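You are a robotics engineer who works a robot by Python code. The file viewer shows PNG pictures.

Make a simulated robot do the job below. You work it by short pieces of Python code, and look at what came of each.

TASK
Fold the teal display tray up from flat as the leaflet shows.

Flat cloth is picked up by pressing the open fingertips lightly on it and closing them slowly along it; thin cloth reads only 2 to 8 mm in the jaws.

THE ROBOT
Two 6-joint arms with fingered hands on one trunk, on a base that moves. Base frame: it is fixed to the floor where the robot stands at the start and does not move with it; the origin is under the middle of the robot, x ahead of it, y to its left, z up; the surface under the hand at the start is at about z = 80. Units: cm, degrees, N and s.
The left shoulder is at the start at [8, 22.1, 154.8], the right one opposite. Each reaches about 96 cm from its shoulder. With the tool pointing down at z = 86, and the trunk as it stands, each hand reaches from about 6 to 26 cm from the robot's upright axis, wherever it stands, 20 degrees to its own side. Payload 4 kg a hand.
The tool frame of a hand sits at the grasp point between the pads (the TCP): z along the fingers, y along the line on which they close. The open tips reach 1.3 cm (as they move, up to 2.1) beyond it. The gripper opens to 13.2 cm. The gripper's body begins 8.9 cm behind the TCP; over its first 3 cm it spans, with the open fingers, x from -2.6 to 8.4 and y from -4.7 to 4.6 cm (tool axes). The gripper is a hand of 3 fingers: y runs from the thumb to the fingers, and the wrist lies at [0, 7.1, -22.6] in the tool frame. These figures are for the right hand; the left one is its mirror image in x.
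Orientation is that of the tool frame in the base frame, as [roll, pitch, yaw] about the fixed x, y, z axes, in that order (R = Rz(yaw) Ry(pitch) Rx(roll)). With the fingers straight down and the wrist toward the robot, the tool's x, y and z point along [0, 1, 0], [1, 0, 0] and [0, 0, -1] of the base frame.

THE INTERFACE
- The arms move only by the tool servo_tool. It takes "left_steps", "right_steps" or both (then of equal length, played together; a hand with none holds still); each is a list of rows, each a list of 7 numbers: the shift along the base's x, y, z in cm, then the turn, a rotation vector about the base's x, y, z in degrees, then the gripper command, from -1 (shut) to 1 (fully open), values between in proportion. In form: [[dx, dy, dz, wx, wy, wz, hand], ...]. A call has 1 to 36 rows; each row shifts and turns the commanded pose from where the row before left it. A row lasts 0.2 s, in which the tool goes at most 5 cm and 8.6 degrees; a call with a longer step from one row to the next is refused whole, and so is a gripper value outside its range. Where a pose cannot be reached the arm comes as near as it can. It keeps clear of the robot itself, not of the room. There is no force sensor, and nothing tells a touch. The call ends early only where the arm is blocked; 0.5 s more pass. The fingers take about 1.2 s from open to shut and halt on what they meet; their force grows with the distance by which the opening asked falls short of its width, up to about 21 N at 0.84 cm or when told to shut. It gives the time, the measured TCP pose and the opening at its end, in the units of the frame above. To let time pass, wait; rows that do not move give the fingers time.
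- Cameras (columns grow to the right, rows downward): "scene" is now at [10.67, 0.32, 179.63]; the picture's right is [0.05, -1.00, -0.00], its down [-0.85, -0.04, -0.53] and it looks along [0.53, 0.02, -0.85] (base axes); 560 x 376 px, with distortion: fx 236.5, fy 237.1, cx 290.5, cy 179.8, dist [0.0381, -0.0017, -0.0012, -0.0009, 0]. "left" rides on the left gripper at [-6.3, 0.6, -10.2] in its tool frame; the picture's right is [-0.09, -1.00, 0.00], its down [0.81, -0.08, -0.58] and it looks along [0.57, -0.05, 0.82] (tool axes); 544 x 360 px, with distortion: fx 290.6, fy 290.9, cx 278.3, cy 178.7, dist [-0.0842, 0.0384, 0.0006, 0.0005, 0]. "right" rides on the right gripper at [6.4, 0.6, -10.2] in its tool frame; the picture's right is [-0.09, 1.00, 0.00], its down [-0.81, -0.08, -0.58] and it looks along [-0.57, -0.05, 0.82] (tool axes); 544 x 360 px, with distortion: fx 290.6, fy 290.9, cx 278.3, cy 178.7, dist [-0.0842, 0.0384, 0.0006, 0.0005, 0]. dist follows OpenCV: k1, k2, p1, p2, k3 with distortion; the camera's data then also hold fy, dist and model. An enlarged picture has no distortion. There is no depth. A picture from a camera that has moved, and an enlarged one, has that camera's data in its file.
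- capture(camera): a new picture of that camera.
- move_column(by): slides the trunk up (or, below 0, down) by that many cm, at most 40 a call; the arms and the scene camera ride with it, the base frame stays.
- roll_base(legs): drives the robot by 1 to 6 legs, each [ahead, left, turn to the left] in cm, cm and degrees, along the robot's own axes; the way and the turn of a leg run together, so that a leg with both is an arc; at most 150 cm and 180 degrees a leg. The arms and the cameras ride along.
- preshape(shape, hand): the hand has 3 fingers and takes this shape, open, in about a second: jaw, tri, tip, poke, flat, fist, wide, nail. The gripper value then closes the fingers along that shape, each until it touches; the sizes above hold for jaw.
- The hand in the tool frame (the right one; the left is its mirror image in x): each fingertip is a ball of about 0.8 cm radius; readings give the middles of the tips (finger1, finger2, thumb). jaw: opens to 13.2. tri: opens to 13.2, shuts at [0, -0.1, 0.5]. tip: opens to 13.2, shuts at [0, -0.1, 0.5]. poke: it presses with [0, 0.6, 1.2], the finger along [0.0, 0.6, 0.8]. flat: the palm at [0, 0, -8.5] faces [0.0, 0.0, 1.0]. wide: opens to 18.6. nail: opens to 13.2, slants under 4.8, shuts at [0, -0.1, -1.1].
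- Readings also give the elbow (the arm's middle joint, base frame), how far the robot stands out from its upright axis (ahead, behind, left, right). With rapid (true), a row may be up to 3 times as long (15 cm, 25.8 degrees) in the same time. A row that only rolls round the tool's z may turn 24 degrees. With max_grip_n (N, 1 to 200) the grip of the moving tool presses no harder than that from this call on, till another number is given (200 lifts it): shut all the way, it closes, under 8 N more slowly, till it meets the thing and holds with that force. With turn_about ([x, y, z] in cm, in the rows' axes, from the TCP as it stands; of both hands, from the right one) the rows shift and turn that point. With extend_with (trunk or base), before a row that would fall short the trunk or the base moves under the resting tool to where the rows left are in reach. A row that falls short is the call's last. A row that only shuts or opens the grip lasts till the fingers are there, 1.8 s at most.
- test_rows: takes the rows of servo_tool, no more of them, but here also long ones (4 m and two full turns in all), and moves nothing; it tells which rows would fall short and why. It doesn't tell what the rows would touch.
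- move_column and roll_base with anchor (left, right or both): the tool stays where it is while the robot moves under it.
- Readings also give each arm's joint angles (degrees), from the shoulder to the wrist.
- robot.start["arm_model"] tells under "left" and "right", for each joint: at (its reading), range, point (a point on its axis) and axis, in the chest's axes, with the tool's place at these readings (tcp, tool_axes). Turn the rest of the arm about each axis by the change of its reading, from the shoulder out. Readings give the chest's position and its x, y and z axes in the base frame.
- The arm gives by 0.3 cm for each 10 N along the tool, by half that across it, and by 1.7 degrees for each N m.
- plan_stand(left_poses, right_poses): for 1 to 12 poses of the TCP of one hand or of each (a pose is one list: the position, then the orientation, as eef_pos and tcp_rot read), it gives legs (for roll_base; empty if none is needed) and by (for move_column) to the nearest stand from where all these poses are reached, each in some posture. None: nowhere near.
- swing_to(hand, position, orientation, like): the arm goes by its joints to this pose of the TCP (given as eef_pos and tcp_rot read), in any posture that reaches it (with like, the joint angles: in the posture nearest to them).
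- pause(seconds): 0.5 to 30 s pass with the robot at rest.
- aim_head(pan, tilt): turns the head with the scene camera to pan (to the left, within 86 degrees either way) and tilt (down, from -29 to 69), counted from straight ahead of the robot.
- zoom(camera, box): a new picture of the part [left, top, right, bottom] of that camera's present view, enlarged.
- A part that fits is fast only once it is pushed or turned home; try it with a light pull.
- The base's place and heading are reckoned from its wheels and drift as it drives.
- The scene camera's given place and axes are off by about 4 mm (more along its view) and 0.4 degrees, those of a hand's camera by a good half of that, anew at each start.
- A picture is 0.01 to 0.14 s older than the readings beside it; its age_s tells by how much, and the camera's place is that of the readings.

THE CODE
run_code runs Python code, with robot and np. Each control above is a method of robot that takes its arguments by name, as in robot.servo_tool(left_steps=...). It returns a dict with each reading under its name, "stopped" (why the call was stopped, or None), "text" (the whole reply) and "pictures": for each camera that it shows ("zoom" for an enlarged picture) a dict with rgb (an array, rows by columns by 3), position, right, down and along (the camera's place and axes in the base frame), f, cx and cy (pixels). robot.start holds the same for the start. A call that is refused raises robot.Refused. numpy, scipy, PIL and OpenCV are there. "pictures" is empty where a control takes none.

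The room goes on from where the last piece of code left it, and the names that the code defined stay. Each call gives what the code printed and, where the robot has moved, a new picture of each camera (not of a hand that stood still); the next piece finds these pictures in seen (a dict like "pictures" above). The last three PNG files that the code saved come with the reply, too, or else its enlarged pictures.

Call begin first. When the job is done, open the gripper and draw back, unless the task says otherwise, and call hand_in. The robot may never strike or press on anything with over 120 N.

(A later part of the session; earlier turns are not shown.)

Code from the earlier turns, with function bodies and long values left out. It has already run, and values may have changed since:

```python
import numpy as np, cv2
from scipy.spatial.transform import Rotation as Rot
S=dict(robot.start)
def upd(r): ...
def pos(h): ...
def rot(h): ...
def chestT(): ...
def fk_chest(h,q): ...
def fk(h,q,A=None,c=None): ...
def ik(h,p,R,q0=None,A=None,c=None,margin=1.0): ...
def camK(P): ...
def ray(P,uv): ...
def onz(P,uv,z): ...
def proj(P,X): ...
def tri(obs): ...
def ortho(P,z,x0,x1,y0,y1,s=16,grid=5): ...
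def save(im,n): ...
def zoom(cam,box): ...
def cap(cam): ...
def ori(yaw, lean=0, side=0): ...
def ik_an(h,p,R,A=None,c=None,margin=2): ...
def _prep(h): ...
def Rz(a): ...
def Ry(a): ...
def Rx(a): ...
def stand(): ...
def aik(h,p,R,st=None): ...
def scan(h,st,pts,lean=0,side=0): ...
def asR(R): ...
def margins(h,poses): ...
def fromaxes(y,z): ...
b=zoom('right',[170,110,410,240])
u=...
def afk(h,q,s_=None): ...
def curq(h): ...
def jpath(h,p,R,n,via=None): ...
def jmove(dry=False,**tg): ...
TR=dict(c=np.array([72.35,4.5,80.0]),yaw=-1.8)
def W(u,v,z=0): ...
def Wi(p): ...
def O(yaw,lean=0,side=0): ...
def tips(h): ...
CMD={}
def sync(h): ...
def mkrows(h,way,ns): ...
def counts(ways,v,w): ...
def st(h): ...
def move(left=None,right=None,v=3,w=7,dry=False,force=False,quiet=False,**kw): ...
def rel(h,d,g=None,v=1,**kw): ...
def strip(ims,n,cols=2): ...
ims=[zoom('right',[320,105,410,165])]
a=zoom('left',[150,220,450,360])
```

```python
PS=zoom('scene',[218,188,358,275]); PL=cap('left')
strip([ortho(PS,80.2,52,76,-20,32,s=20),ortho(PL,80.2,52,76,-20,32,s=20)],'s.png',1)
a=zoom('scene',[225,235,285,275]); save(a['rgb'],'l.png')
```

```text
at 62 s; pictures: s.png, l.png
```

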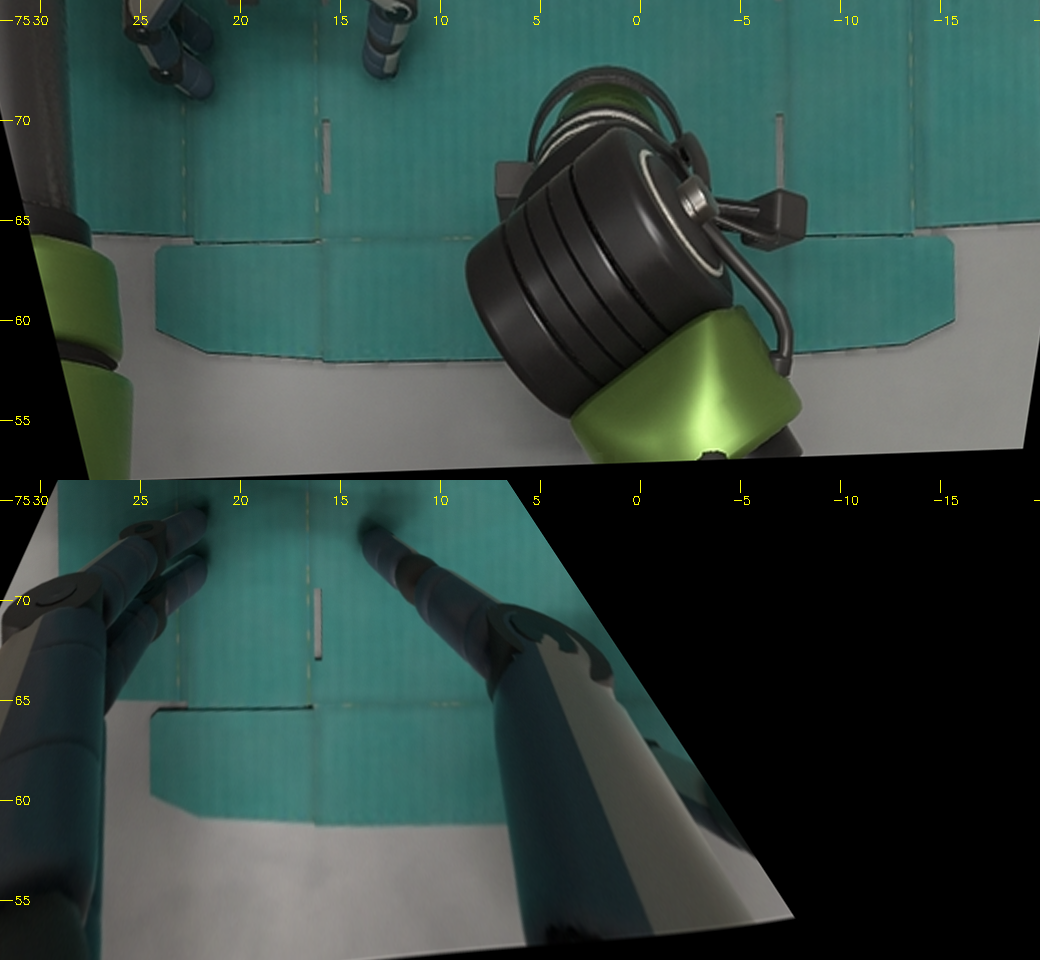

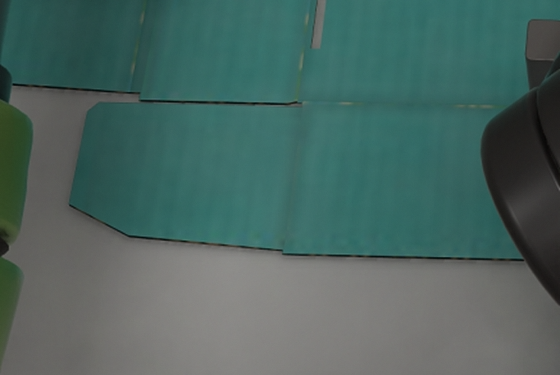

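```python
move(right=(W(-14,-9,9),None,None))
DM=dict(a=8.87,b=11.7,be=11.55,H=6.15,EL=8.4,HE=6.3,SP=0.45,FL=6.05,FW=8.3,z=0.17)
AN=dict(near=0,far=0,nl=0,nr=0,fl=0,fr=0,L=0,R=0,Lf=0,Rf=0)
def panels(an=None,dm=None):
    an=an or AN; d=dm or DM; out={}; a,b,z=d['a'],d['b'],d['z']; rad=np.radians
    out['base']=np.array([[a,b,z],[a,-b,z],[-a,-b,z],[-a,b,z]])
    for i,(su,sv) in enumerate([(1,1),(1,-1),(-1,1),(-1,-1)]):
        out['slot%d'%i]=np.array([[su*uu,sv*vv,z] for uu,vv in[(2.88,11.13),(6.52,11.13),(6.52,11.5),(2.88,11.5)]])
    for s,nm in((-1,'near'),(1,'far')):
        th=rad(an[nm]); e=np.array([s*np.cos(th),0,np.sin(th)]); n=np.array([-s*np.sin(th),0,np.cos(th)]); o=np.array([s*a,0,z]); V=np.array([0,1.,0])
        out[nm]=np.array([o+V*d['be'],o+V*d['be']+e*d['H'],o-V*d['be']+e*d['H'],o-V*d['be']])
        for t,c in((1,'l'),(-1,'r')):
            ph=rad(an[nm[0]+c]); f=t*V*np.cos(ph)+n*np.sin(ph); oo=o+t*V*d['be']
            out[nm[0]+c]=np.array([oo+f*l+e*h for l,h in[(0,0.1),(8.0,0.22),(8.4,0.6),(8.4,4.4),(6.0,5.55),(0,6.0)]])
    for t,nm in((1,'L'),(-1,'R')):
        Uu=np.array([1.,0,0]); dirv=lambda x:np.array([0,t*np.cos(rad(x)),np.sin(rad(x))])
        o=np.array([0,t*b,z]); o1=o+dirv(an[nm])*d['HE']; o2=o1+dirv(an[nm]+an[nm+'f']/2)*d['SP']; e=dirv(an[nm]+an[nm+'f']); o3=o2+e*d['FL']
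        out[nm]=np.array([o+Uu*8.8,o1+Uu*8.8,o1-Uu*8.8,o-Uu*8.8])
        w=d['FW']
        out[nm+'f']=np.array([o2+Uu*(w+.15),o3+Uu*w,o3+Uu*6.3,o3+Uu*6.2+e*.22,o3+Uu*3.2+e*.22,o3+Uu*3.1,o3-Uu*3.1,o3-Uu*3.2+e*.22,o3-Uu*6.2+e*.22,o3-Uu*6.3,o3-Uu*w,o2-Uu*(w+.15)])
    return out
def toW(X,tr=None):
    tr=tr or TR; return np.array(X)@Rz(np.radians(tr['yaw'])).T+tr['c']
def overlay(P,an=None,tr=None,k=2,skip=()):
    im=cv2.resize(P['rgb'],None,fx=k,fy=k,interpolation=cv2.INTER_CUBIC)
    for nm,X in panels(an).items():
        if nm in skip: continue
        Y=np.concatenate([np.linspace(X[i],X[(i+1)%len(X)],8,endpoint=False) for i in range(len(X))])
        uv=proj(P,toW(Y,tr))
        if (np.abs(uv)>5000).any(): continue
        cv2.polylines(im,[np.round(((uv+.5)*k-.5)*8).astype(np.int32)],True,(255,60,60),1,cv2.LINE_AA,3)
    return im
def tealness(rgb):
    f=rgb.astype(np.float32); return (np.minimum(f[...,1],f[...,2]*1.15)-f[...,0])/(f.sum(-1)/3+10)
def classes(P):
    f=cv2.GaussianBlur(P['rgb'],(0,0),0.7).astype(np.float32); t=tealness(f); m=f.mean(-1)
    teal=(t>0.33)&(m>35)&(f[...,1]>f[...,2]*0.97)
    grey=(np.abs(t)<0.15)&(m>65)&(np.abs(f[...,1]-f[...,2])<0.18*m)
    return teal,grey
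def render(P,an,tr,ss=2):
    H,Wd=P['rgb'].shape[:2]; m=np.zeros((H*ss,Wd*ss),np.uint8); pn=panels(an)
    def fill(X,val):
        Y=np.concatenate([np.linspace(X[i],X[(i+1)%len(X)],5,endpoint=False) for i in range(len(X))]); uv=proj(P,toW(Y,tr))
        if (np.abs(uv)>5000).any(): return
        cv2.fillPoly(m,[np.round(((uv+.5)*ss-.5)*16).astype(np.int32)],val,cv2.LINE_AA,4)
    fill(pn['base'],255)
    for k in pn:
        if k.startswith('slot'): fill(pn[k],0)
    for k in pn:
        if k!='base' and not k.startswith('slot'): fill(pn[k],255)
    for k in 'LR': fill(np.array([pn[k][1],pn[k+'f'][0],pn[k+'f'][-1],pn[k][2]]),255)
    return cv2.resize(m,(Wd,H),interpolation=cv2.INTER_AREA).astype(np.float32)/255
def fit(Ps,free=(),posefree=True,apply=True,sig=(4,1.5),dxy=None):
    Ps=Ps if isinstance(Ps,list) else [Ps]; C=[classes(P) for P in Ps]
    x=np.array(([TR['c'][0],TR['c'][1],TR['yaw']] if posefree else [])+[AN[k] for k in free],float)
    stp=np.array(([.08,.08,.3] if posefree else [])+[1.5]*len(free))
    def un(x):
        an=dict(AN); n=3 if posefree else 0
        for k,v in zip(free,x[n:]): an[k]=float(v)
        return an,(dict(c=np.array([x[0],x[1],TR['c'][2]]),yaw=float(x[2])) if posefree else TR)
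    for s in sig:
        def res(x):
            an,tr=un(x); o=[]
            for P,(teal,grey) in zip(Ps,C):
                e=(render(P,an,tr)-teal)*(teal|grey); o.append(cv2.GaussianBlur(e.astype(np.float32),(0,0),s)[::2,::2].ravel())
            return np.concatenate(o)
        for it in range(8):
            r=res(x); J=np.stack([(res(x+np.eye(len(x))[i]*stp[i])-res(x-np.eye(len(x))[i]*stp[i]))/2 for i in range(len(x))],1)
            wt=1/(1+(r/0.6)**2)
            d=-np.linalg.solve((J*wt[:,None]).T@J+0.02*np.eye(len(x)),(J*wt[:,None]).T@r); d=np.clip(d,-10,10); x=x+d*stp
            if np.abs(d).max()<0.1: break
    an,tr=un(x); print('fit',np.round(tr['c'][:2],2),round(tr['yaw'],2),{k:round(an[k],1) for k in free})
    if apply: AN.update(an); TR.update(tr)
    return an,tr
PS=zoom('scene',[218,188,363,278]); PL=cap('left'); PR=cap('right')
o=[]
for P in (PL,PR,PS):
    an,tr=fit(P,apply=False); o.append(overlay(P,an,tr))
save(o[0],'o1.png');save(o[1],'o2.png');save(o[2],'o3.png')
```

```text
right tray [-14.15  -8.75   9.29] err [-0.14  0.26  0.29] [-0.1 -0.1  0.2] w 4.54 q [ -31   -6  125  -24  -80 -151] 
   tips [[-17.31, -10.03, 10.06], [-17.27, -7.51, 10.0], [-11.12, -8.77, 10.72]]
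fit [73.78  4.73] 1.04 {}
fit [73.44  4.36] 0.29 {}
fit [73.04  4.49] 0.6 {}
at 63 s; pictures: scene, right, o1.png, o2.png, o3.png
```

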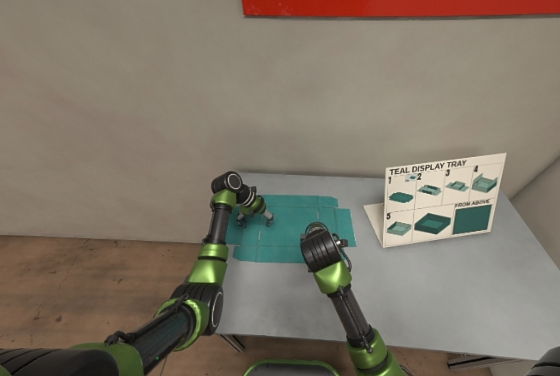

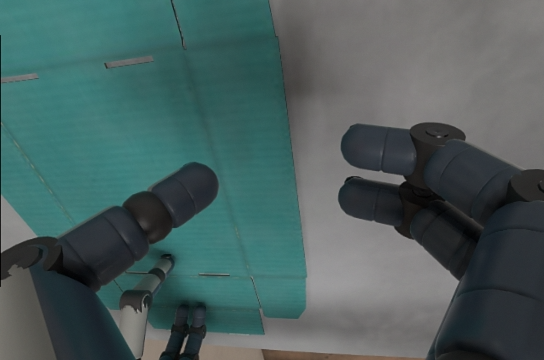

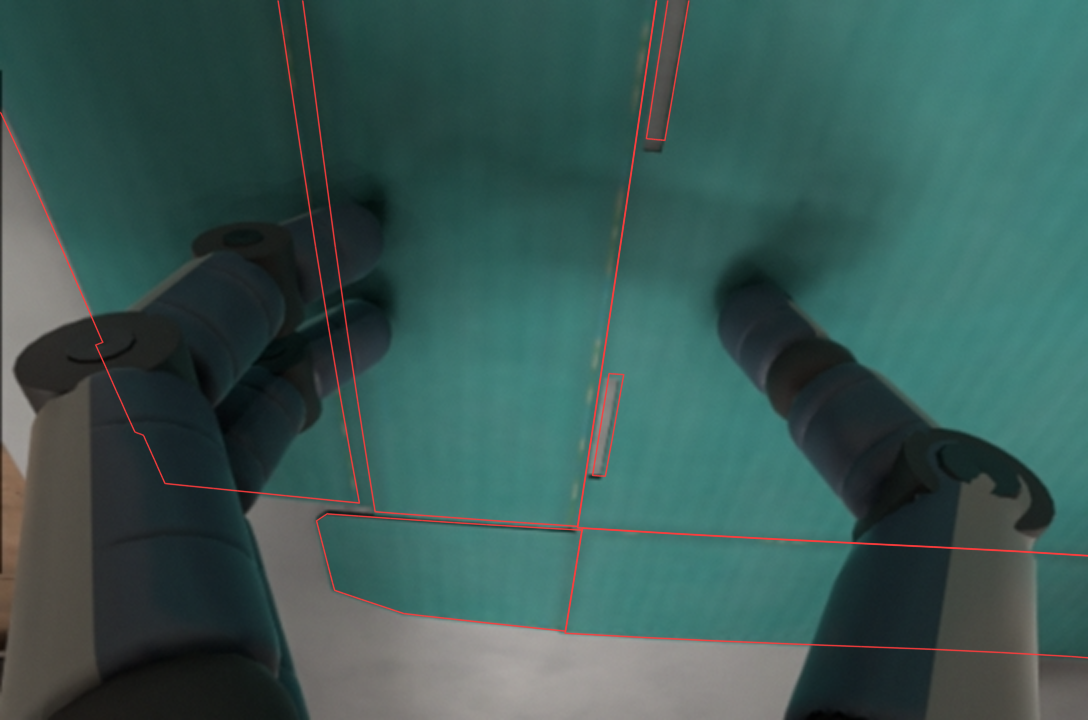

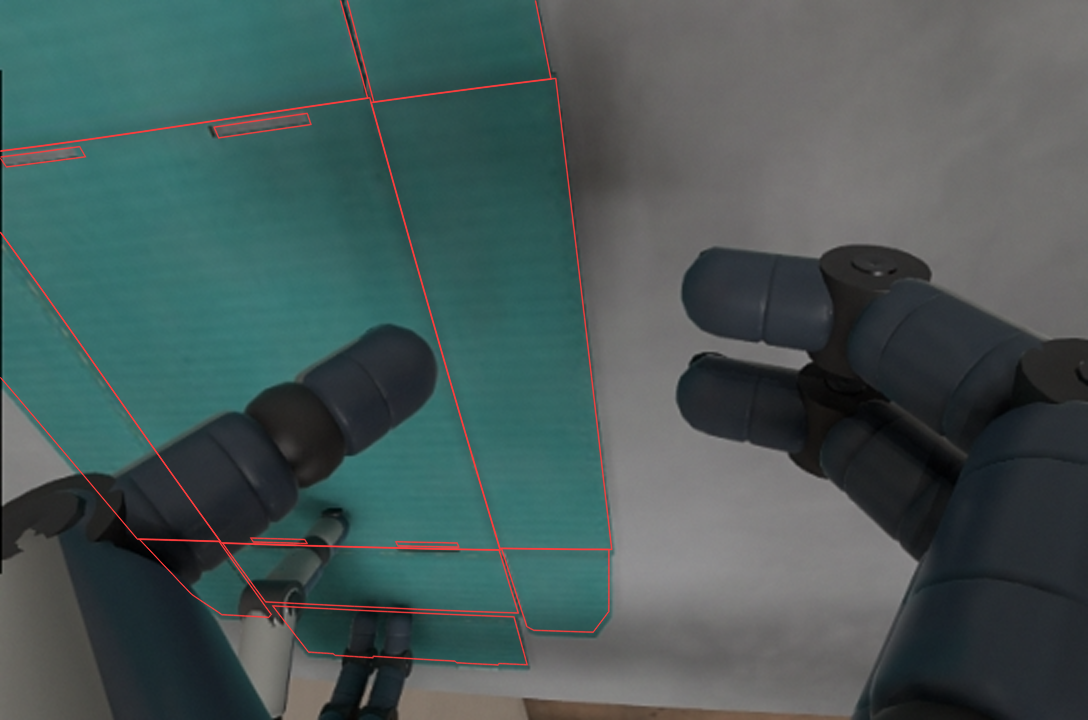

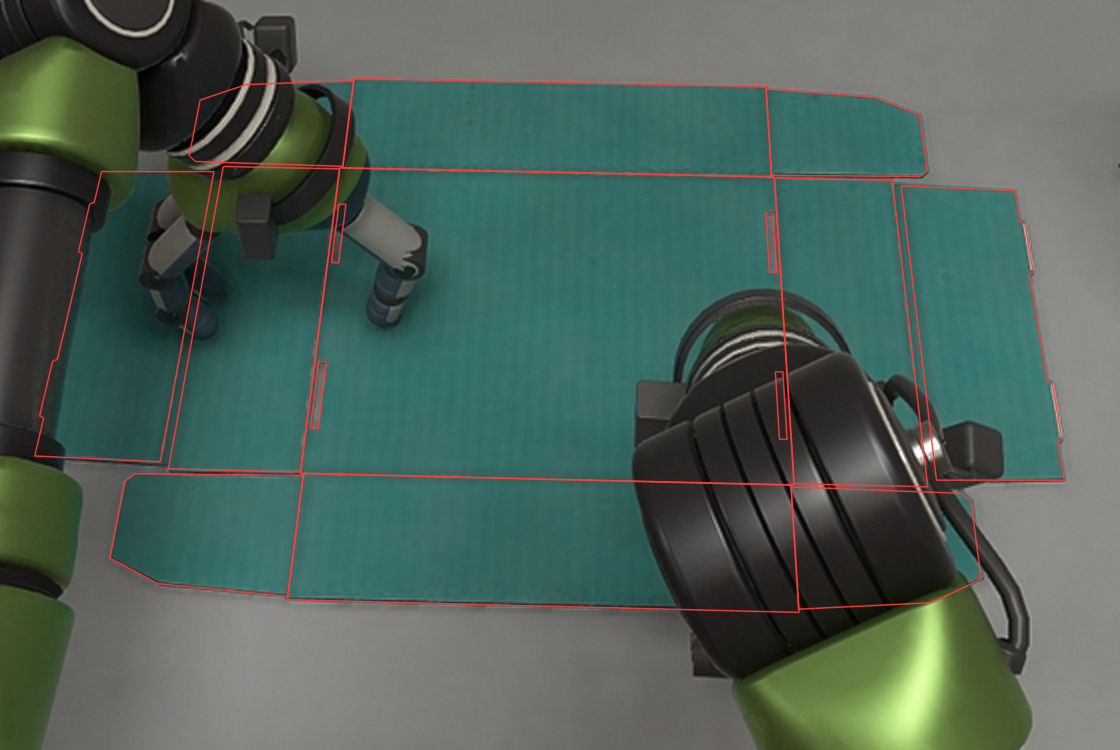

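```python
TR.update(c=np.array([73.5,4.5,80.0]),yaw=0.55)
rel('left',[0,0,2.5],quiet=True)
move(left=[(W(4,1.5,3.5),O(90,1),0.5),(W(4,1.5,2.2),None,None)],v=2)
print(S['left_fingertips'])
move(left=(W(4,1.5,0.9),None,None),v=0.4)
move(right=[(W(-13.6,0,4),O(180,1),-0.28),(W(-13.6,0,0.5),None,None)],v=2)
for i in range(4): rel('right',[0,0,-0.25])
```

```text
left tray [3.97 1.41 2.31] err [-0.03 -0.09  0.11] [ 0.3  0.3 -0.6] w 10.08 q [-12  32  65  38 -88 103] 
   tips [[5.2, 7.06, 1.77], [2.78, 7.23, 1.85], [3.9, -4.47, 1.68]]
[[-1.17, 5.65, 0.66], [1.25, 5.79, 0.6], [0.01, -5.9, 0.5]]
left tray [3.91 1.38 1.59] err [-0.09 -0.12  0.69] [-0.5  0.1 -0.2] w 10.0 q [-11  32  64  39 -86 102] 
   tips [[5.1, 7.16, 1.2], [2.76, 7.24, 1.16], [3.84, -4.41, 1.16]]
right tray [-13.69   0.29   1.03] err [-0.09  0.29  0.53] [-0.3  0.1 -0.4] w 4.54 q [ -38    4  102  -24  -75 -143] 
   tips [[-16.73, -0.95, 2.2], [-16.68, 1.57, 2.12], [-10.5, 0.25, 2.07]]
right tray [-13.68   0.16   0.82] err [-0.08  0.16  0.57] [-0.3  0.1 -0.4] w 4.54 q [ -38    4  102  -24  -75 -143] 
   tips [[-16.73, -1.08, 1.99], [-16.67, 1.44, 1.91], [-10.49, 0.12, 1.86]]
right tray [-13.68   0.18   0.48] err [-0.08  0.18  0.48] [-0.3  0.1 -0.4] w 4.54 q [ -38    4  102  -24  -74 -143] 
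   tips [[-16.72, -1.06, 1.65], [-16.67, 1.46, 1.57], [-10.49, 0.14, 1.52]]
right tray [-13.76   0.13   0.35] err [-0.16  0.13  0.6 ] [-0.3  0.1 -0.4] w 4.54 q [ -38    4  101  -24  -74 -143] 
   tips [[-16.81, -1.11, 1.52], [-16.75, 1.41, 1.44], [-10.57, 0.09, 1.39]]
right tray [-13.54   0.25   0.18] err [0.06 0.25 0.68] [-0.2 -0.  -0.1] w 4.57 q [ -38    4  101  -24  -74 -142] 
   tips [[-16.58, -1.01, 1.34], [-16.54, 1.51, 1.27], [-10.35, 0.19, 1.34]]
at 73 s; pictures: scene, right, left
```

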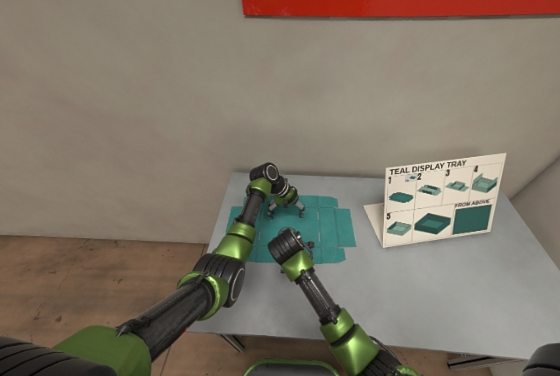

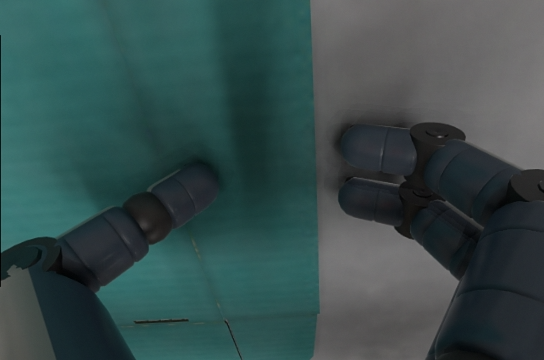

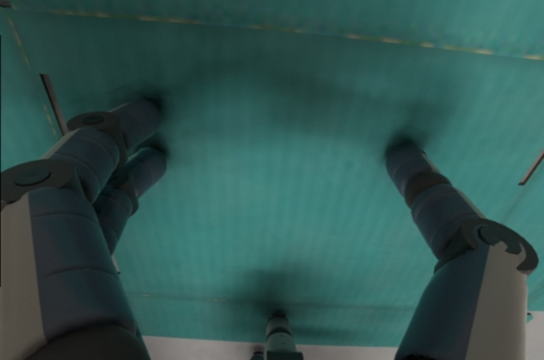

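```python
rel('right',[0,0,3],quiet=True); rel('left',[0,0,3],quiet=True)
move(right=((64,-2,96),ori(180,0),-0.28),left=((74,20,94),ori(120),1))
Rl=fromaxes([-1,0,0],[0,-0.7,-0.7])
move(left=((65,14,94.5),Rl,1),dry=True)
```

```text
left tray [ 0.75 15.32 14.19] err [ 0.1  -0.17  0.19] [-0.   0.1 -0.4] w 13.14 q [  2  23  99  35 -99 130] 
   tips [[-1.9, 22.32, 13.71], [-3.85, 21.18, 13.61], [4.4, 8.81, 13.84]]
right tray [-9.64 -6.38 16.44] err [-0.08  0.03  0.44] [-0.1  0.2 -0.1] w 4.69 q [ -27   12  119  -17  -95 -160] 
   tips [[-12.71, -7.61, 17.55], [-12.64, -5.09, 17.49], [-6.34, -6.43, 17.61]]
left rows 11 margin -5.4 jump 354.3 [   9.    3.  115.   41.  -77. -166.]
at 77 s; pictures: scene, right, left
```

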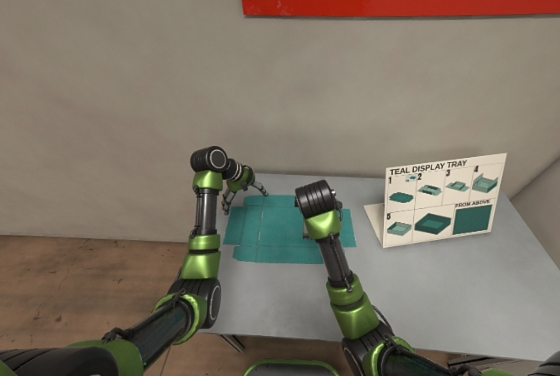

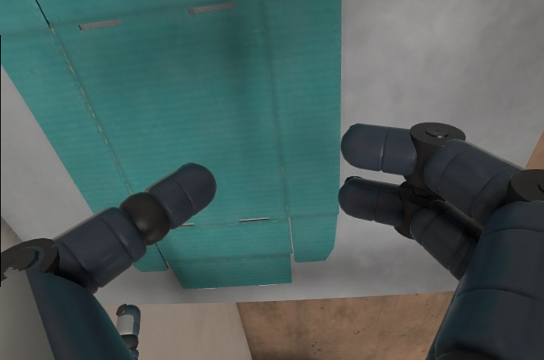

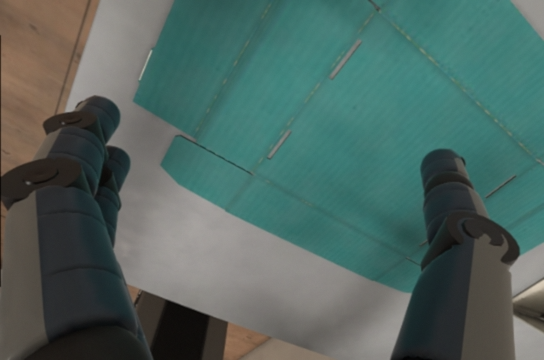

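```python
Q=Rot.from_euler('z',-35,degrees=True)
Rl=Q*fromaxes([-1,0,0],[0,-0.7,-0.7])
move(right=((62,-4,96),ori(145,0),-0.28))
move(left=(np.array([62,-4,94.6])+Q.apply([0,11,0]),Rl,1))
P=cap('left'); T=tips('right'); u=proj(P,T); print(u); print(rot('right').inv().apply(P['position']-pos('right')))
a=zoom('left',[u[2,0]-45,u[2,1]-30,u[2,0]+45,u[2,1]+30]); b=zoom('left',[u[1,0]-45,u[1,1]-30,u[1,0]+45,u[1,1]+30])
strip([a,b],'s.png')
```

```text
right tray [-11.56  -8.37  16.31] err [0.02 0.02 0.31] [ 0.  -0.1 -0.2] w 4.69 q [ -30   13  119  -38 -108 -134] 
   tips [[-14.79, -7.61, 17.4], [-13.28, -5.59, 17.35], [-8.9, -10.31, 17.5]]
left rows 8 margin -2.5 jump 6.0 [ -3.  22.  89.  53. -88. 175.]
Traceback (most recent call last):
  File "code33", line 5, in <module>
    move(left=(np.array([62,-4,94.6])+Q.apply([0,11,0]),Rl,1))
    ~~~~^^^^^^^^^^^^^^^^^^^^^^^^^^^^^^^^^^^^^^^^^^^^^^^^^^^^^^
  File "code25", line 34, in move
    if not ok and not force: raise RuntimeError('path not reachable')
                             ^^^^^^^^^^^^^^^^^^^^^^^^^^^^^^^^^^^^^^^^
RuntimeError: path not reachable
at 79 s; pictures: scene, right
```

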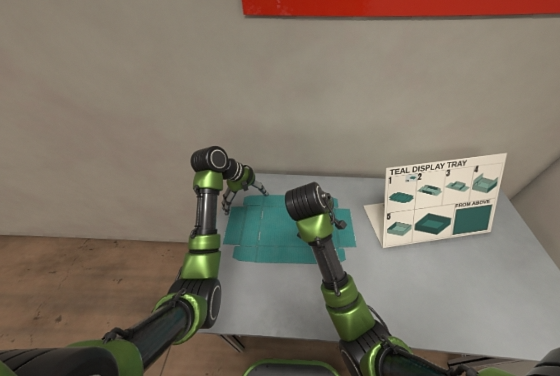

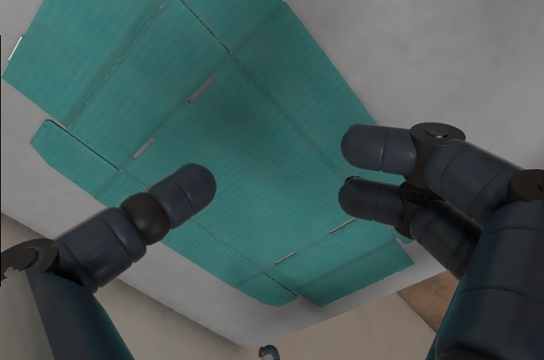

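```python
Q=Rot.from_euler('z',-42,degrees=True)
Rl=Q*fromaxes([-1,0,0],[0,-0.6,-0.8])
move(right=((62,-4,96),ori(138,0),-0.28))
move(left=(np.array([62,-4,93.2])+Q.apply([0,11,0]),Rl,1))
P=cap('left'); T=tips('right'); u=proj(P,T); print(u); print(rot('right').inv().apply(P['position']-pos('right')))
a=zoom('left',[u[2,0]-45,u[2,1]-30,u[2,0]+45,u[2,1]+30]); b=zoom('left',[u[1,0]-45,u[1,1]-30,u[1,0]+45,u[1,1]+30])
strip([a,b],'s.png')
```

```text
right tray [-11.58  -8.38  16.27] err [0.   0.01 0.27] [ 0.1 -0.1 -0.2] w 4.69 q [ -30   14  117  -41 -111 -129] 
   tips [[-14.69, -7.24, 17.37], [-12.95, -5.41, 17.31], [-9.17, -10.64, 17.45]]
left tray [-4.02 -0.53 13.34] err [ 0.13 -0.24  0.14] [ 0.3 -0.1 -0.3] w 13.14 q [ -6  25  87  48 -90 167] 
   tips [[-9.05, 4.92, 12.32], [-10.29, 3.51, 13.59], [1.34, -5.74, 13.03]]
[[224.00773486 266.39672966]
 [220.77181121 264.80772449]
 [308.44812568 272.71935848]]
[-22.16568623   0.52308764  -1.3813157 ]
at 81 s; pictures: scene, right, left, s.png
```

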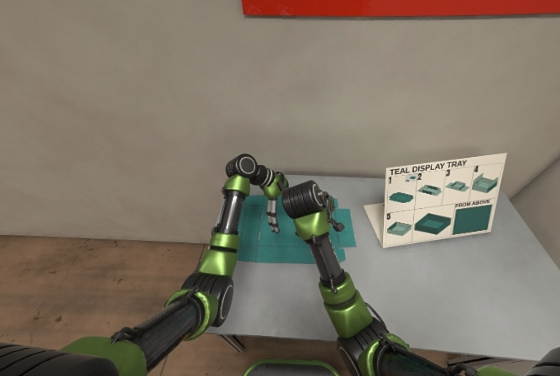

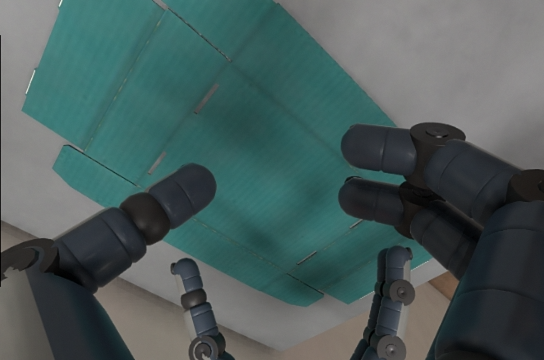

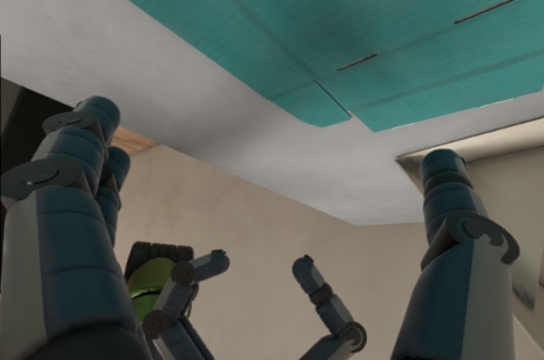

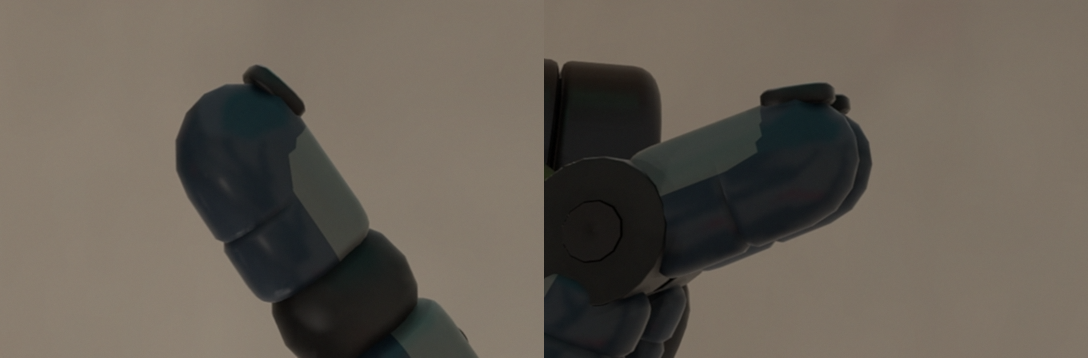

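```python
def planeview(P,o,ex,ey,x0,x1,y0,y1,s=100,grid=0.5):
    xs=x0+np.arange(int((x1-x0)*s))/s; ys=y0+np.arange(int((y1-y0)*s))/s
    X,Y=np.meshgrid(xs,ys); pts=o+X.reshape(-1,1)*ex+Y.reshape(-1,1)*ey
    uv=proj(P,pts).reshape(X.shape+(2,)).astype(np.float32)
    im=cv2.remap(np.ascontiguousarray(P['rgb']),uv[...,0],uv[...,1],cv2.INTER_CUBIC)
    im=np.clip(im*1.7,0,255).astype(np.uint8)
    for x in np.arange(np.ceil(x0/grid)*grid,x1,grid):
        for y in np.arange(np.ceil(y0/grid)*grid,y1,grid):
            cv2.circle(im,(int(round((x-x0)*s)),int(round((y-y0)*s))),3 if abs(x)+abs(y)<1e-6 else 1,(255,255,0),-1)
    return im
R=rot('right').as_matrix()
print(S['right_fingertips'])
strip([planeview(a,T[2],R[:,1],R[:,2],-2,1.6,-2,1.6,150),planeview(b,T[1],R[:,1],R[:,2],-1.6,2,-2,1.6,150)],'s.png')
```

```text
[[1.27, 3.06, -1.1], [-1.25, 3.02, -1.04], [0.02, -3.3, -1.18]]
at 81 s; pictures: s.png
```

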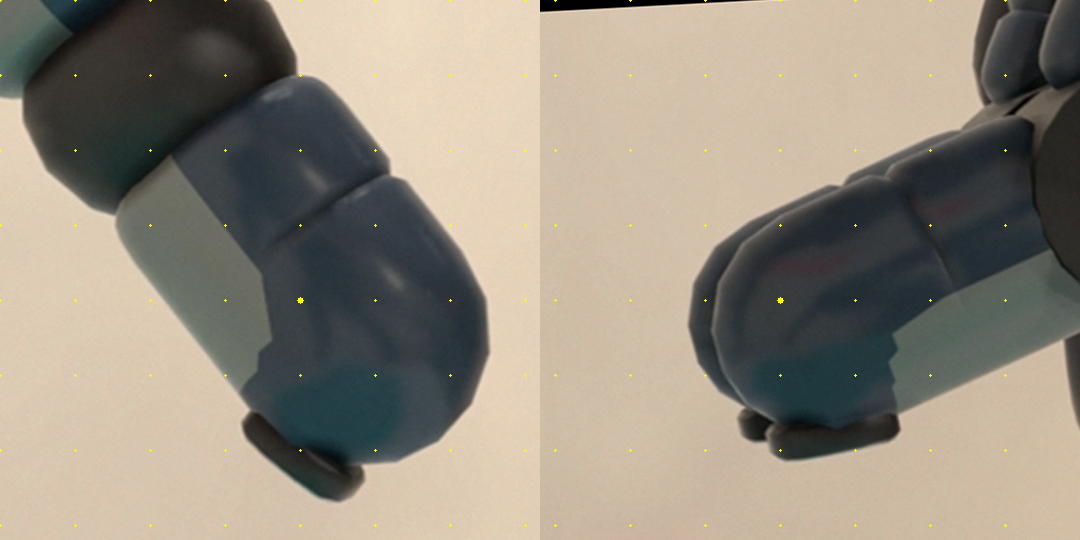

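```python
move(left=((76,12,93),ori(110),0.5))
move(right=(W(-14,-4,10),O(180,-4.5),-0.28))
PS=zoom('scene',[218,188,363,278]); fit(PS,apply=False); fit(cap('right'),apply=False)
move(left=[(W(4,1.5,4),O(90,1),0.5),(W(4,1.5,2.2),None,None)],v=2,quiet=True)
move(left=(W(4,1.5,0.8),None,None),v=0.4)
move(right=[(W(-13.3,0,4),None,None),(W(-13.3,0,0.3),None,None)],v=2)
for i in range(4): rel('right',[0,0,-0.25])
```

```text
left tray [ 2.68  7.64 13.13] err [0.11 0.17 0.13] [ 0.2 -0.  -0.3] w 9.93 q [ -6  27  91  36 -96 126] 
   tips [[1.95, 13.39, 12.69], [-0.33, 12.55, 12.62], [4.55, 2.12, 12.68]]
right tray [-14.08  -3.94  10.3 ] err [-0.08  0.06  0.3 ] [-0.1 -0.1 -0. ] w 4.69 q [ -35    1  121  -24  -83 -151] 
   tips [[-17.22, -5.2, 11.15], [-17.17, -2.68, 11.09], [-10.88, -3.96, 11.74]]
fit [72.99  4.43] 0.68 {}
fit [73.39  4.73] 0.6 {}
left tray [4.23 1.46 1.49] err [ 0.23 -0.04  0.69] [-0.7 -0.1 -0.2] w 9.7 q [-11  32  63  39 -86 102] 
   tips [[5.44, 7.13, 1.06], [3.01, 7.09, 0.99], [4.25, -4.22, 1.03]]
right tray [-13.22   0.02   0.68] err [0.08 0.02 0.38] [ 0.  -0.1 -0.1] w 4.69 q [ -39    1  104  -28  -70 -140] 
   tips [[-16.36, -1.24, 1.53], [-16.31, 1.28, 1.47], [-10.03, -0.01, 2.12]]
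right tray [-13.21   0.07   0.29] err [0.09 0.07 0.24] [ 0.  -0.  -0.1] w 4.69 q [ -39    1  103  -28  -69 -140] 
   tips [[-16.35, -1.19, 1.15], [-16.3, 1.32, 1.09], [-10.01, 0.04, 1.73]]
right tray [-13.49   0.15   0.1 ] err [-0.19  0.15  0.3 ] [ 0.  -0.  -0.1] w 4.69 q [ -39    1  103  -28  -69 -140] 
   tips [[-16.63, -1.11, 0.96], [-16.58, 1.41, 0.9], [-10.29, 0.12, 1.54]]
right tray [-13.29   0.14  -0.11] err [0.01 0.14 0.34] [ 0.  -0.  -0.1] w 4.7 q [ -39    1  102  -28  -68 -139] 
   tips [[-16.43, -1.12, 0.75], [-16.38, 1.4, 0.69], [-10.09, 0.11, 1.33]]
right tray [-13.29   0.15  -0.1 ] err [0.01 0.15 0.6 ] [0.1 0.1 0.2] w 4.66 q [ -39    1  102  -28  -68 -140] 
   tips [[-16.42, -1.13, 0.76], [-16.38, 1.39, 0.71], [-10.09, 0.13, 1.33]]
at 94 s; pictures: scene, right, left, 128_zoom.png
```

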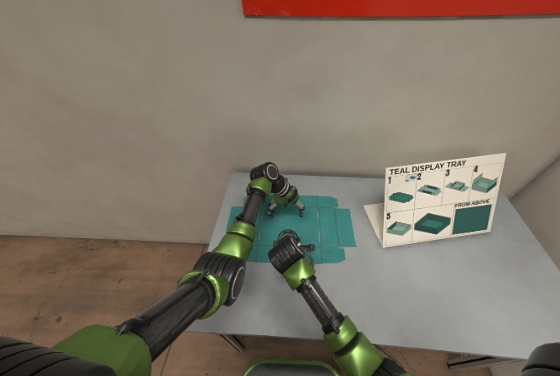

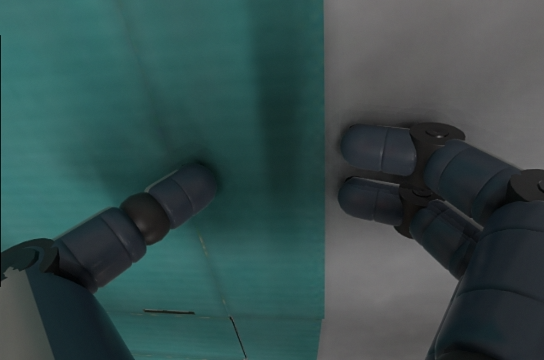

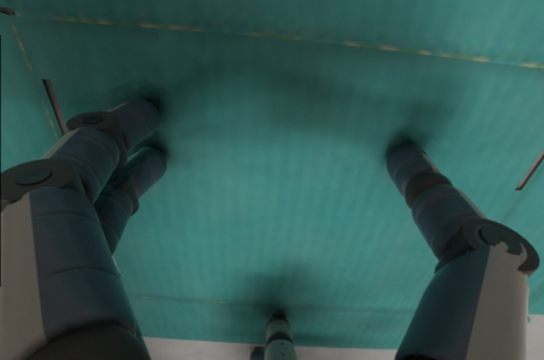

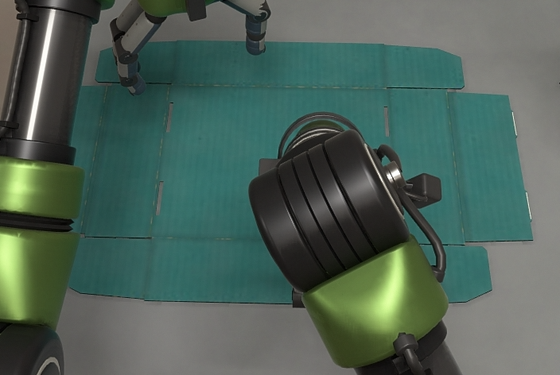

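```python
def turn_about(h,t,R1,d=(0,0,0),g=None):
    p,R=CMD[h]; t=np.array(t,float); return (p+R.apply(t)-R1.apply(t)+Rz(np.radians(TR['yaw']))@np.array(d,float),R1,g)
NT=[0,2.6,-0.15]
move(right=turn_about('right',NT,O(180,-6),(0.5,0,0.12)),v=0.3)
ims=[]
for d in [0.3,0.3,0.3,0.3]:
    rel('right',[d,0,0],v=0.15); print('   ',S['right_fingertips']); ims.append(zoom('right',[300,105,435,215]))
st('left'); strip(ims,'s.png')
```

```text
right tray [-12.83   0.21   0.13] err [-0.03  0.21  0.64] [-0.1  0.2  0. ] w 4.76 q [ -39    1  102  -29  -68 -139] 
   tips [[-16.19, -1.0, 0.83], [-16.2, 1.44, 0.91], [-9.66, 0.2, 1.64]]
right tray [-12.54   0.11   0.03] err [-0.04  0.11  0.54] [-0.2  0.2 -0.1] w 4.62 q [ -39    2  102  -29  -67 -139] 
   tips [[-15.74, -1.11, 0.72], [-15.71, 1.34, 0.77], [-9.38, 0.09, 1.54]]
    [[1.23, 3.11, -1.01], [-1.22, 3.08, -1.06], [0.02, -3.3, -1.18]]
right tray [-12.28   0.02   0.08] err [-0.08  0.02  0.59] [-0.1  0.2  0.1] w 4.75 q [ -38    2  102  -29  -67 -140] 
   tips [[-15.63, -1.18, 0.89], [-15.58, 1.2, 0.84], [-9.12, 0.01, 1.59]]
    [[1.19, 3.25, -1.14], [-1.19, 3.2, -1.09], [0.02, -3.3, -1.18]]
right tray [-1.212e+01  1.000e-02  1.700e-01] err [-0.22  0.    0.68] [-0.2  0.2  0.1] w 4.77 q [ -38    2  101  -28  -67 -140] 
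   tips [[-15.48, -1.23, 0.89], [-15.5, 1.18, 0.93], [-8.96, -0.0, 1.68]]
    [[1.23, 3.27, -1.05], [-1.18, 3.28, -1.1], [0.02, -3.3, -1.18]]
right tray [-11.93  -0.02   0.13] err [-0.33 -0.02  0.64] [-0.1  0.4  0. ] w 4.76 q [ -38    2  101  -28  -67 -140] 
   tips [[-15.25, -1.2, 0.85], [-15.19, 1.21, 0.94], [-8.76, -0.03, 1.63]]
    [[1.18, 3.23, -1.04], [-1.23, 3.16, -1.13], [0.02, -3.3, -1.18]]
left tray [4.41 1.46 1.54] err [ 0.41 -0.04  0.74] [-0.4 -0.3  0. ] w 9.93 q [-11  32  62  38 -86 102] 
   tips [[5.63, 7.23, 1.13], [3.28, 7.16, 1.06], [4.39, -4.57, 1.17]]
at 98 s; pictures: scene, right, s.png
```

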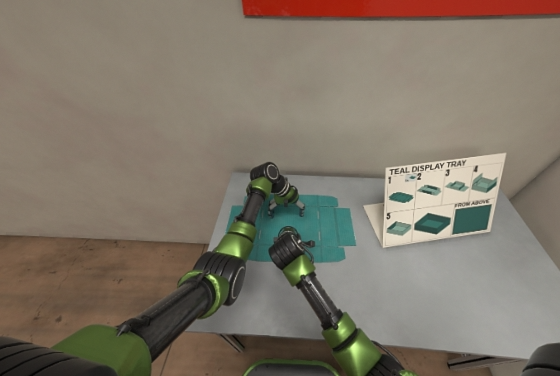

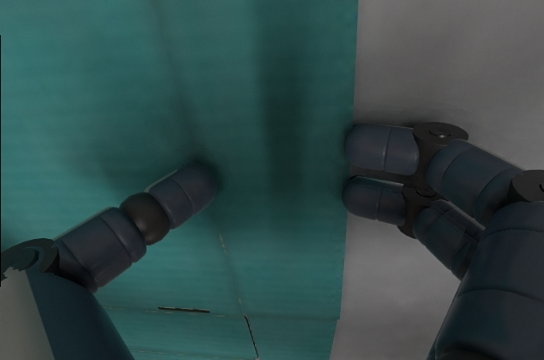

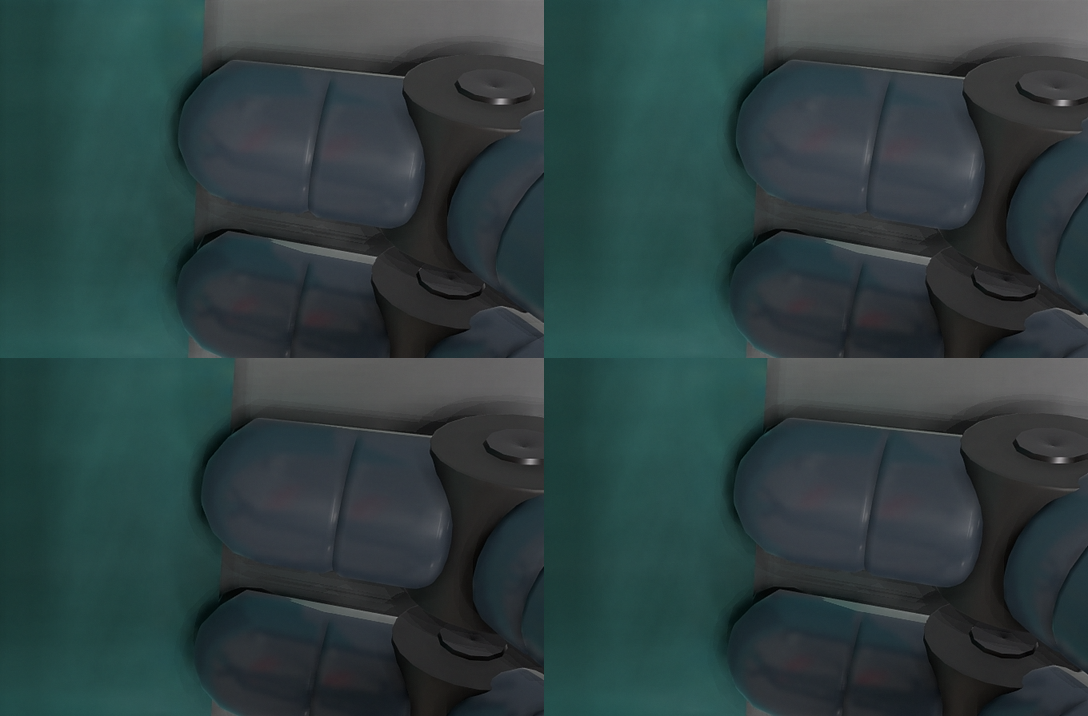

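```python
ims=[]
for d in [(0.05,0,0.4),(0.05,0,0.3),(0.08,0,0.4),(0.1,0,0.5)]:
    rel('right',d,v=0.15); print('   ',S['right_fingertips']); ims.append(zoom('right',[300,105,435,215]))
st('left'); strip(ims,'s.png')
a=zoom('scene',[225,228,355,275]); save(a['rgb'],'l.png')
```

```text
right tray [-11.79   0.     0.13] err [-0.24  0.    0.24] [-0.2  0.2 -0.1] w 4.72 q [ -38    2  101  -28  -67 -140] 
   tips [[-15.01, -1.16, 0.84], [-14.96, 1.16, 0.72], [-8.63, -0.01, 1.64]]
    [[1.17, 3.13, -1.03], [-1.15, 3.09, -0.91], [0.02, -3.3, -1.18]]
right tray [-11.79  -0.04   0.37] err [-0.29 -0.04  0.18] [-0.2  0.1  0. ] w 4.72 q [ -38    3  101  -29  -67 -140] 
   tips [[-14.99, -1.23, 1.16], [-14.98, 1.01, 1.14], [-8.63, -0.05, 1.88]]
    [[1.19, 3.1, -1.11], [-1.05, 3.09, -1.1], [0.02, -3.3, -1.18]]
right tray [-11.57   0.05   0.73] err [-0.15  0.05  0.14] [-0.3  0.1  0. ] w 4.75 q [ -38    3  102  -28  -68 -140] 
   tips [[-14.82, -1.17, 1.58], [-14.83, 1.27, 1.51], [-8.41, 0.04, 2.24]]
    [[1.22, 3.15, -1.17], [-1.22, 3.16, -1.12], [0.02, -3.3, -1.18]]
right tray [-11.44   0.04   1.28] err [-0.12  0.04  0.19] [-0.2  0.1  0. ] w 4.79 q [ -38    3  102  -28  -68 -141] 
   tips [[-14.69, -1.18, 2.12], [-14.75, 1.22, 1.94], [-8.28, 0.03, 2.79]]
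    [[1.22, 3.15, -1.17], [-1.18, 3.22, -1.0], [0.02, -3.3, -1.18]]
left tray [4.35 1.27 1.52] err [ 0.35 -0.23  0.72] [-0.6 -0.5  0.1] w 9.86 q [-11  32  63  39 -86 102] 
   tips [[5.56, 7.04, 1.09], [3.15, 6.93, 1.04], [4.35, -4.59, 1.06]]
at 103 s; pictures: scene, right, s.png, l.png
```

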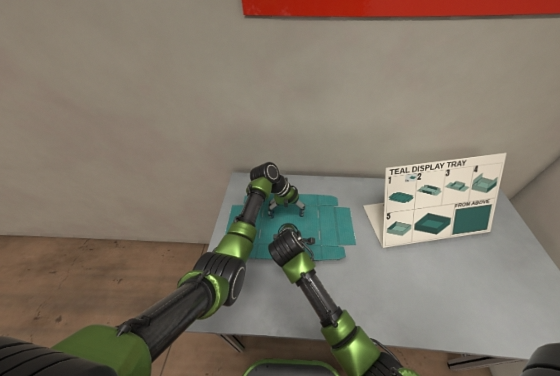

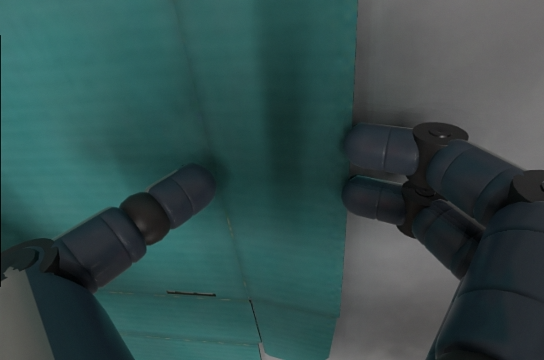

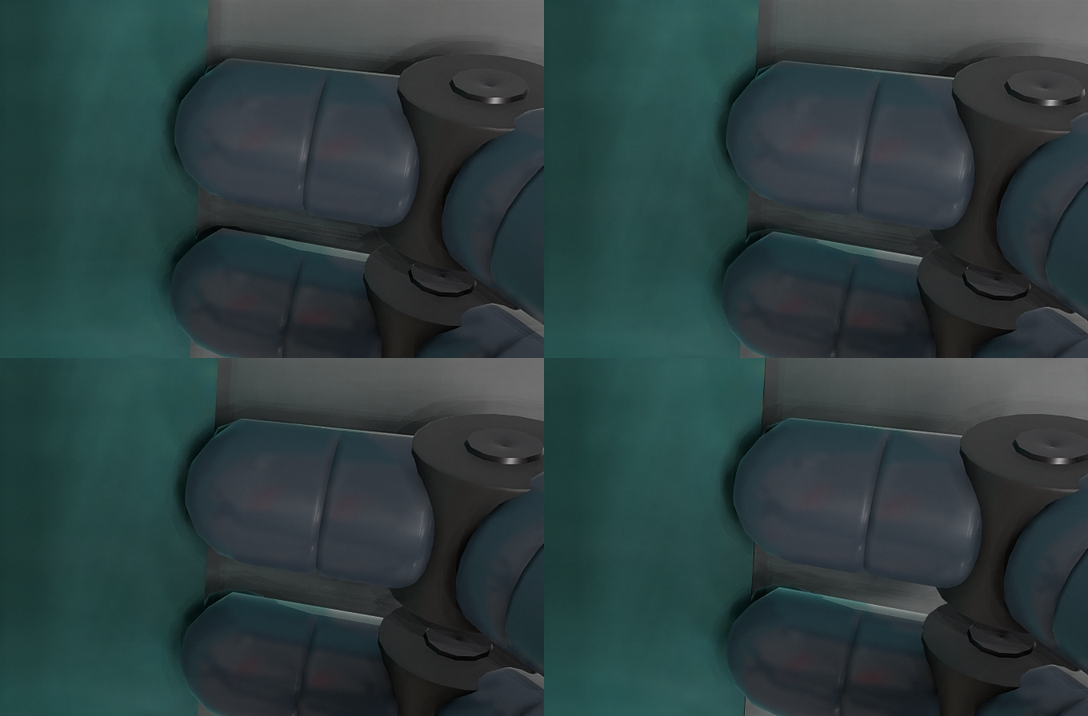

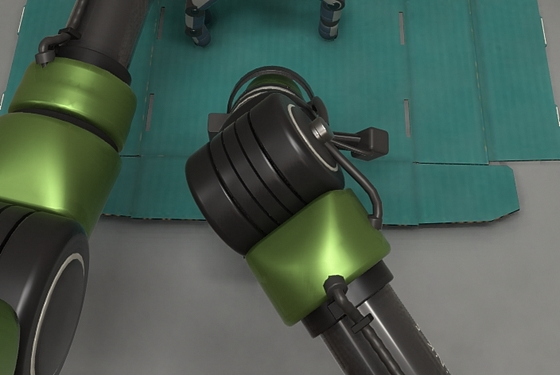

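```python
def arc(h,th0,th1,sgn,axis='u',L=6.15,n=None,extra=0.0):
    n=n or int(np.ceil(abs(th1-th0)/2.5)); p0=CMD[h][0]; way=[]
    for i,t in enumerate(np.radians(np.linspace(th0,th1,n+1)[1:])):
        d=sgn*(L*(np.cos(np.radians(th0))-np.cos(t))+extra*(i+1)/n); dz=L*(np.sin(t)-np.sin(np.radians(th0)))
        way.append((p0+Rz(np.radians(TR['yaw']))@np.array([d,0,dz] if axis=='u' else [0,d,dz]),None,None))
    return way
ims=[]
for a0,a1 in[(11,25),(25,40)]:
    move(right=arc('right',a0,a1,1)); print('   ',S['right_fingertips']); ims.append(cap('right')); ims.append(zoom('right',[300,105,435,215]))
st('left'); strip(ims,'s.png')
a=zoom('scene',[225,205,365,275]); save(a['rgb'],'l.png')
```

```text
right tray [-10.85  -0.17   2.89] err [ 0.01 -0.17  0.38] [-0.2 -0.   0. ] w 4.71 q [ -37    4  104  -28  -70 -143] 
   tips [[-14.04, -1.41, 3.71], [-14.06, 1.0, 3.57], [-7.69, -0.18, 4.41]]
    [[1.24, 3.09, -1.14], [-1.17, 3.12, -1.02], [0.02, -3.3, -1.18]]
right tray [-9.94 -0.1   4.27] err [ 0.06 -0.1   0.4 ] [-0.2 -0.   0. ] w 4.71 q [ -36    6  104  -27  -72 -144] 
   tips [[-13.13, -1.34, 5.09], [-13.15, 1.07, 4.95], [-6.78, -0.12, 5.79]]
    [[1.24, 3.09, -1.14], [-1.17, 3.12, -1.02], [0.02, -3.3, -1.18]]
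left tray [4.35 1.26 1.52] err [ 0.35 -0.24  0.72] [-0.3 -0.2  0.1] w 9.8 q [-12  32  63  38 -86 102] 
   tips [[5.45, 6.93, 1.05], [3.28, 7.0, 1.02], [4.34, -4.61, 1.07]]
at 106 s; pictures: scene, right, s.png, l.png
```

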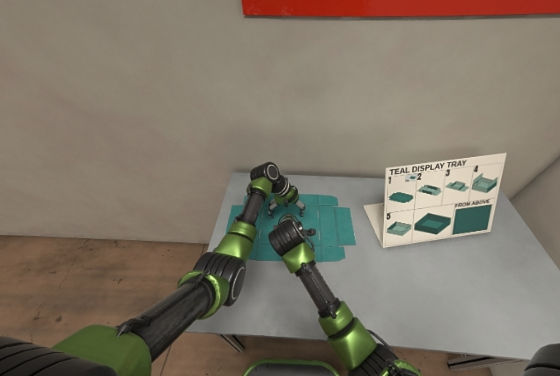

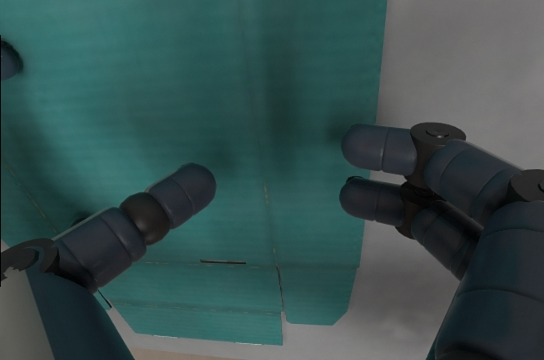

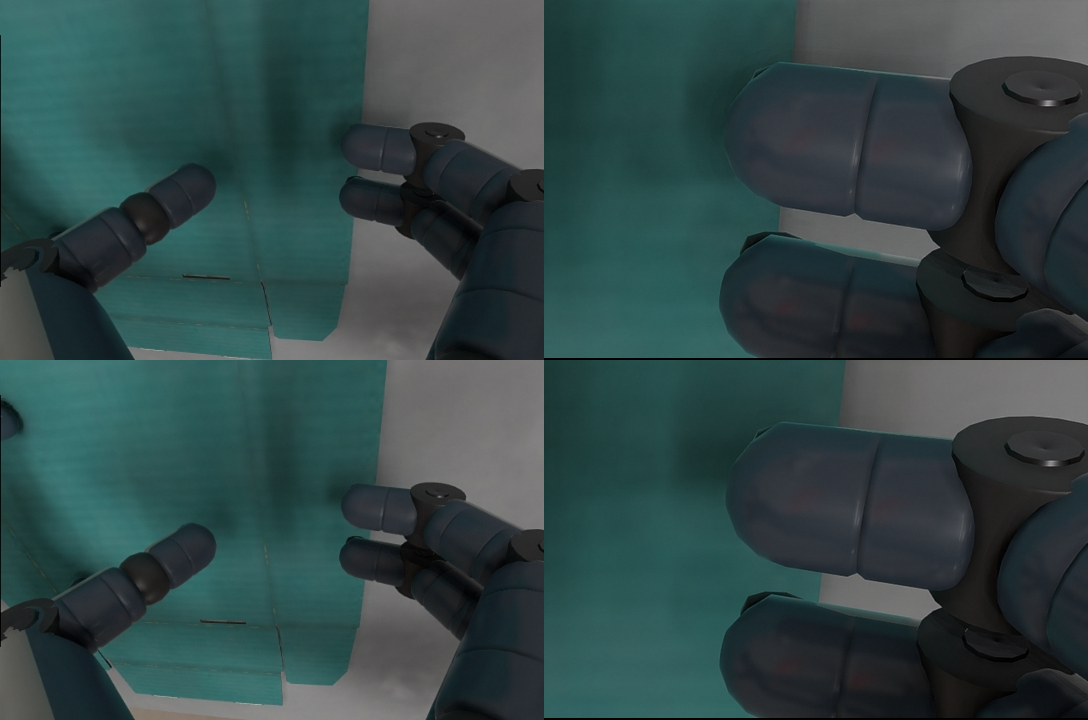

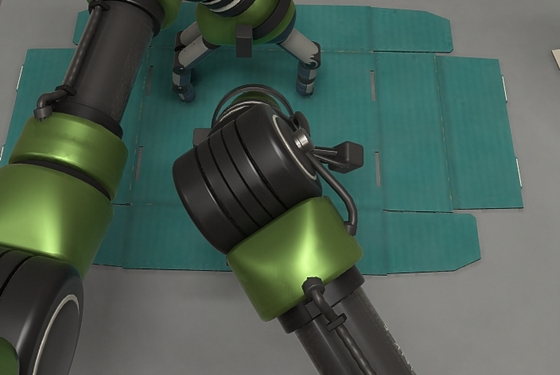

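```python
move(right=(W(-16,-9,7),None,None))
PS=zoom('scene',[218,188,363,278]); PR=cap('right')
an,tr=fit(PS,['near'],apply=False); save(overlay(PS,an,tr),'o1.png')
an,tr=fit(PR,['near'],apply=False); save(overlay(PR,an,tr),'o2.png')
```

```text
right tray [-16.25  -9.11   7.41] err [-0.25 -0.12  0.41] [-0.1 -0.1  0.2] w 4.71 q [ -30   -8  125  -21  -75 -153] 
   tips [[-19.44, -10.36, 8.22], [-19.46, -7.95, 8.09], [-13.09, -9.12, 8.93]]
fit [73.64  4.39] 0.56 {'near': 4.1}
fit [73.95  4.45] 0.16 {'near': 1.9}
at 108 s; pictures: scene, right, left, o1.png, o2.png
```

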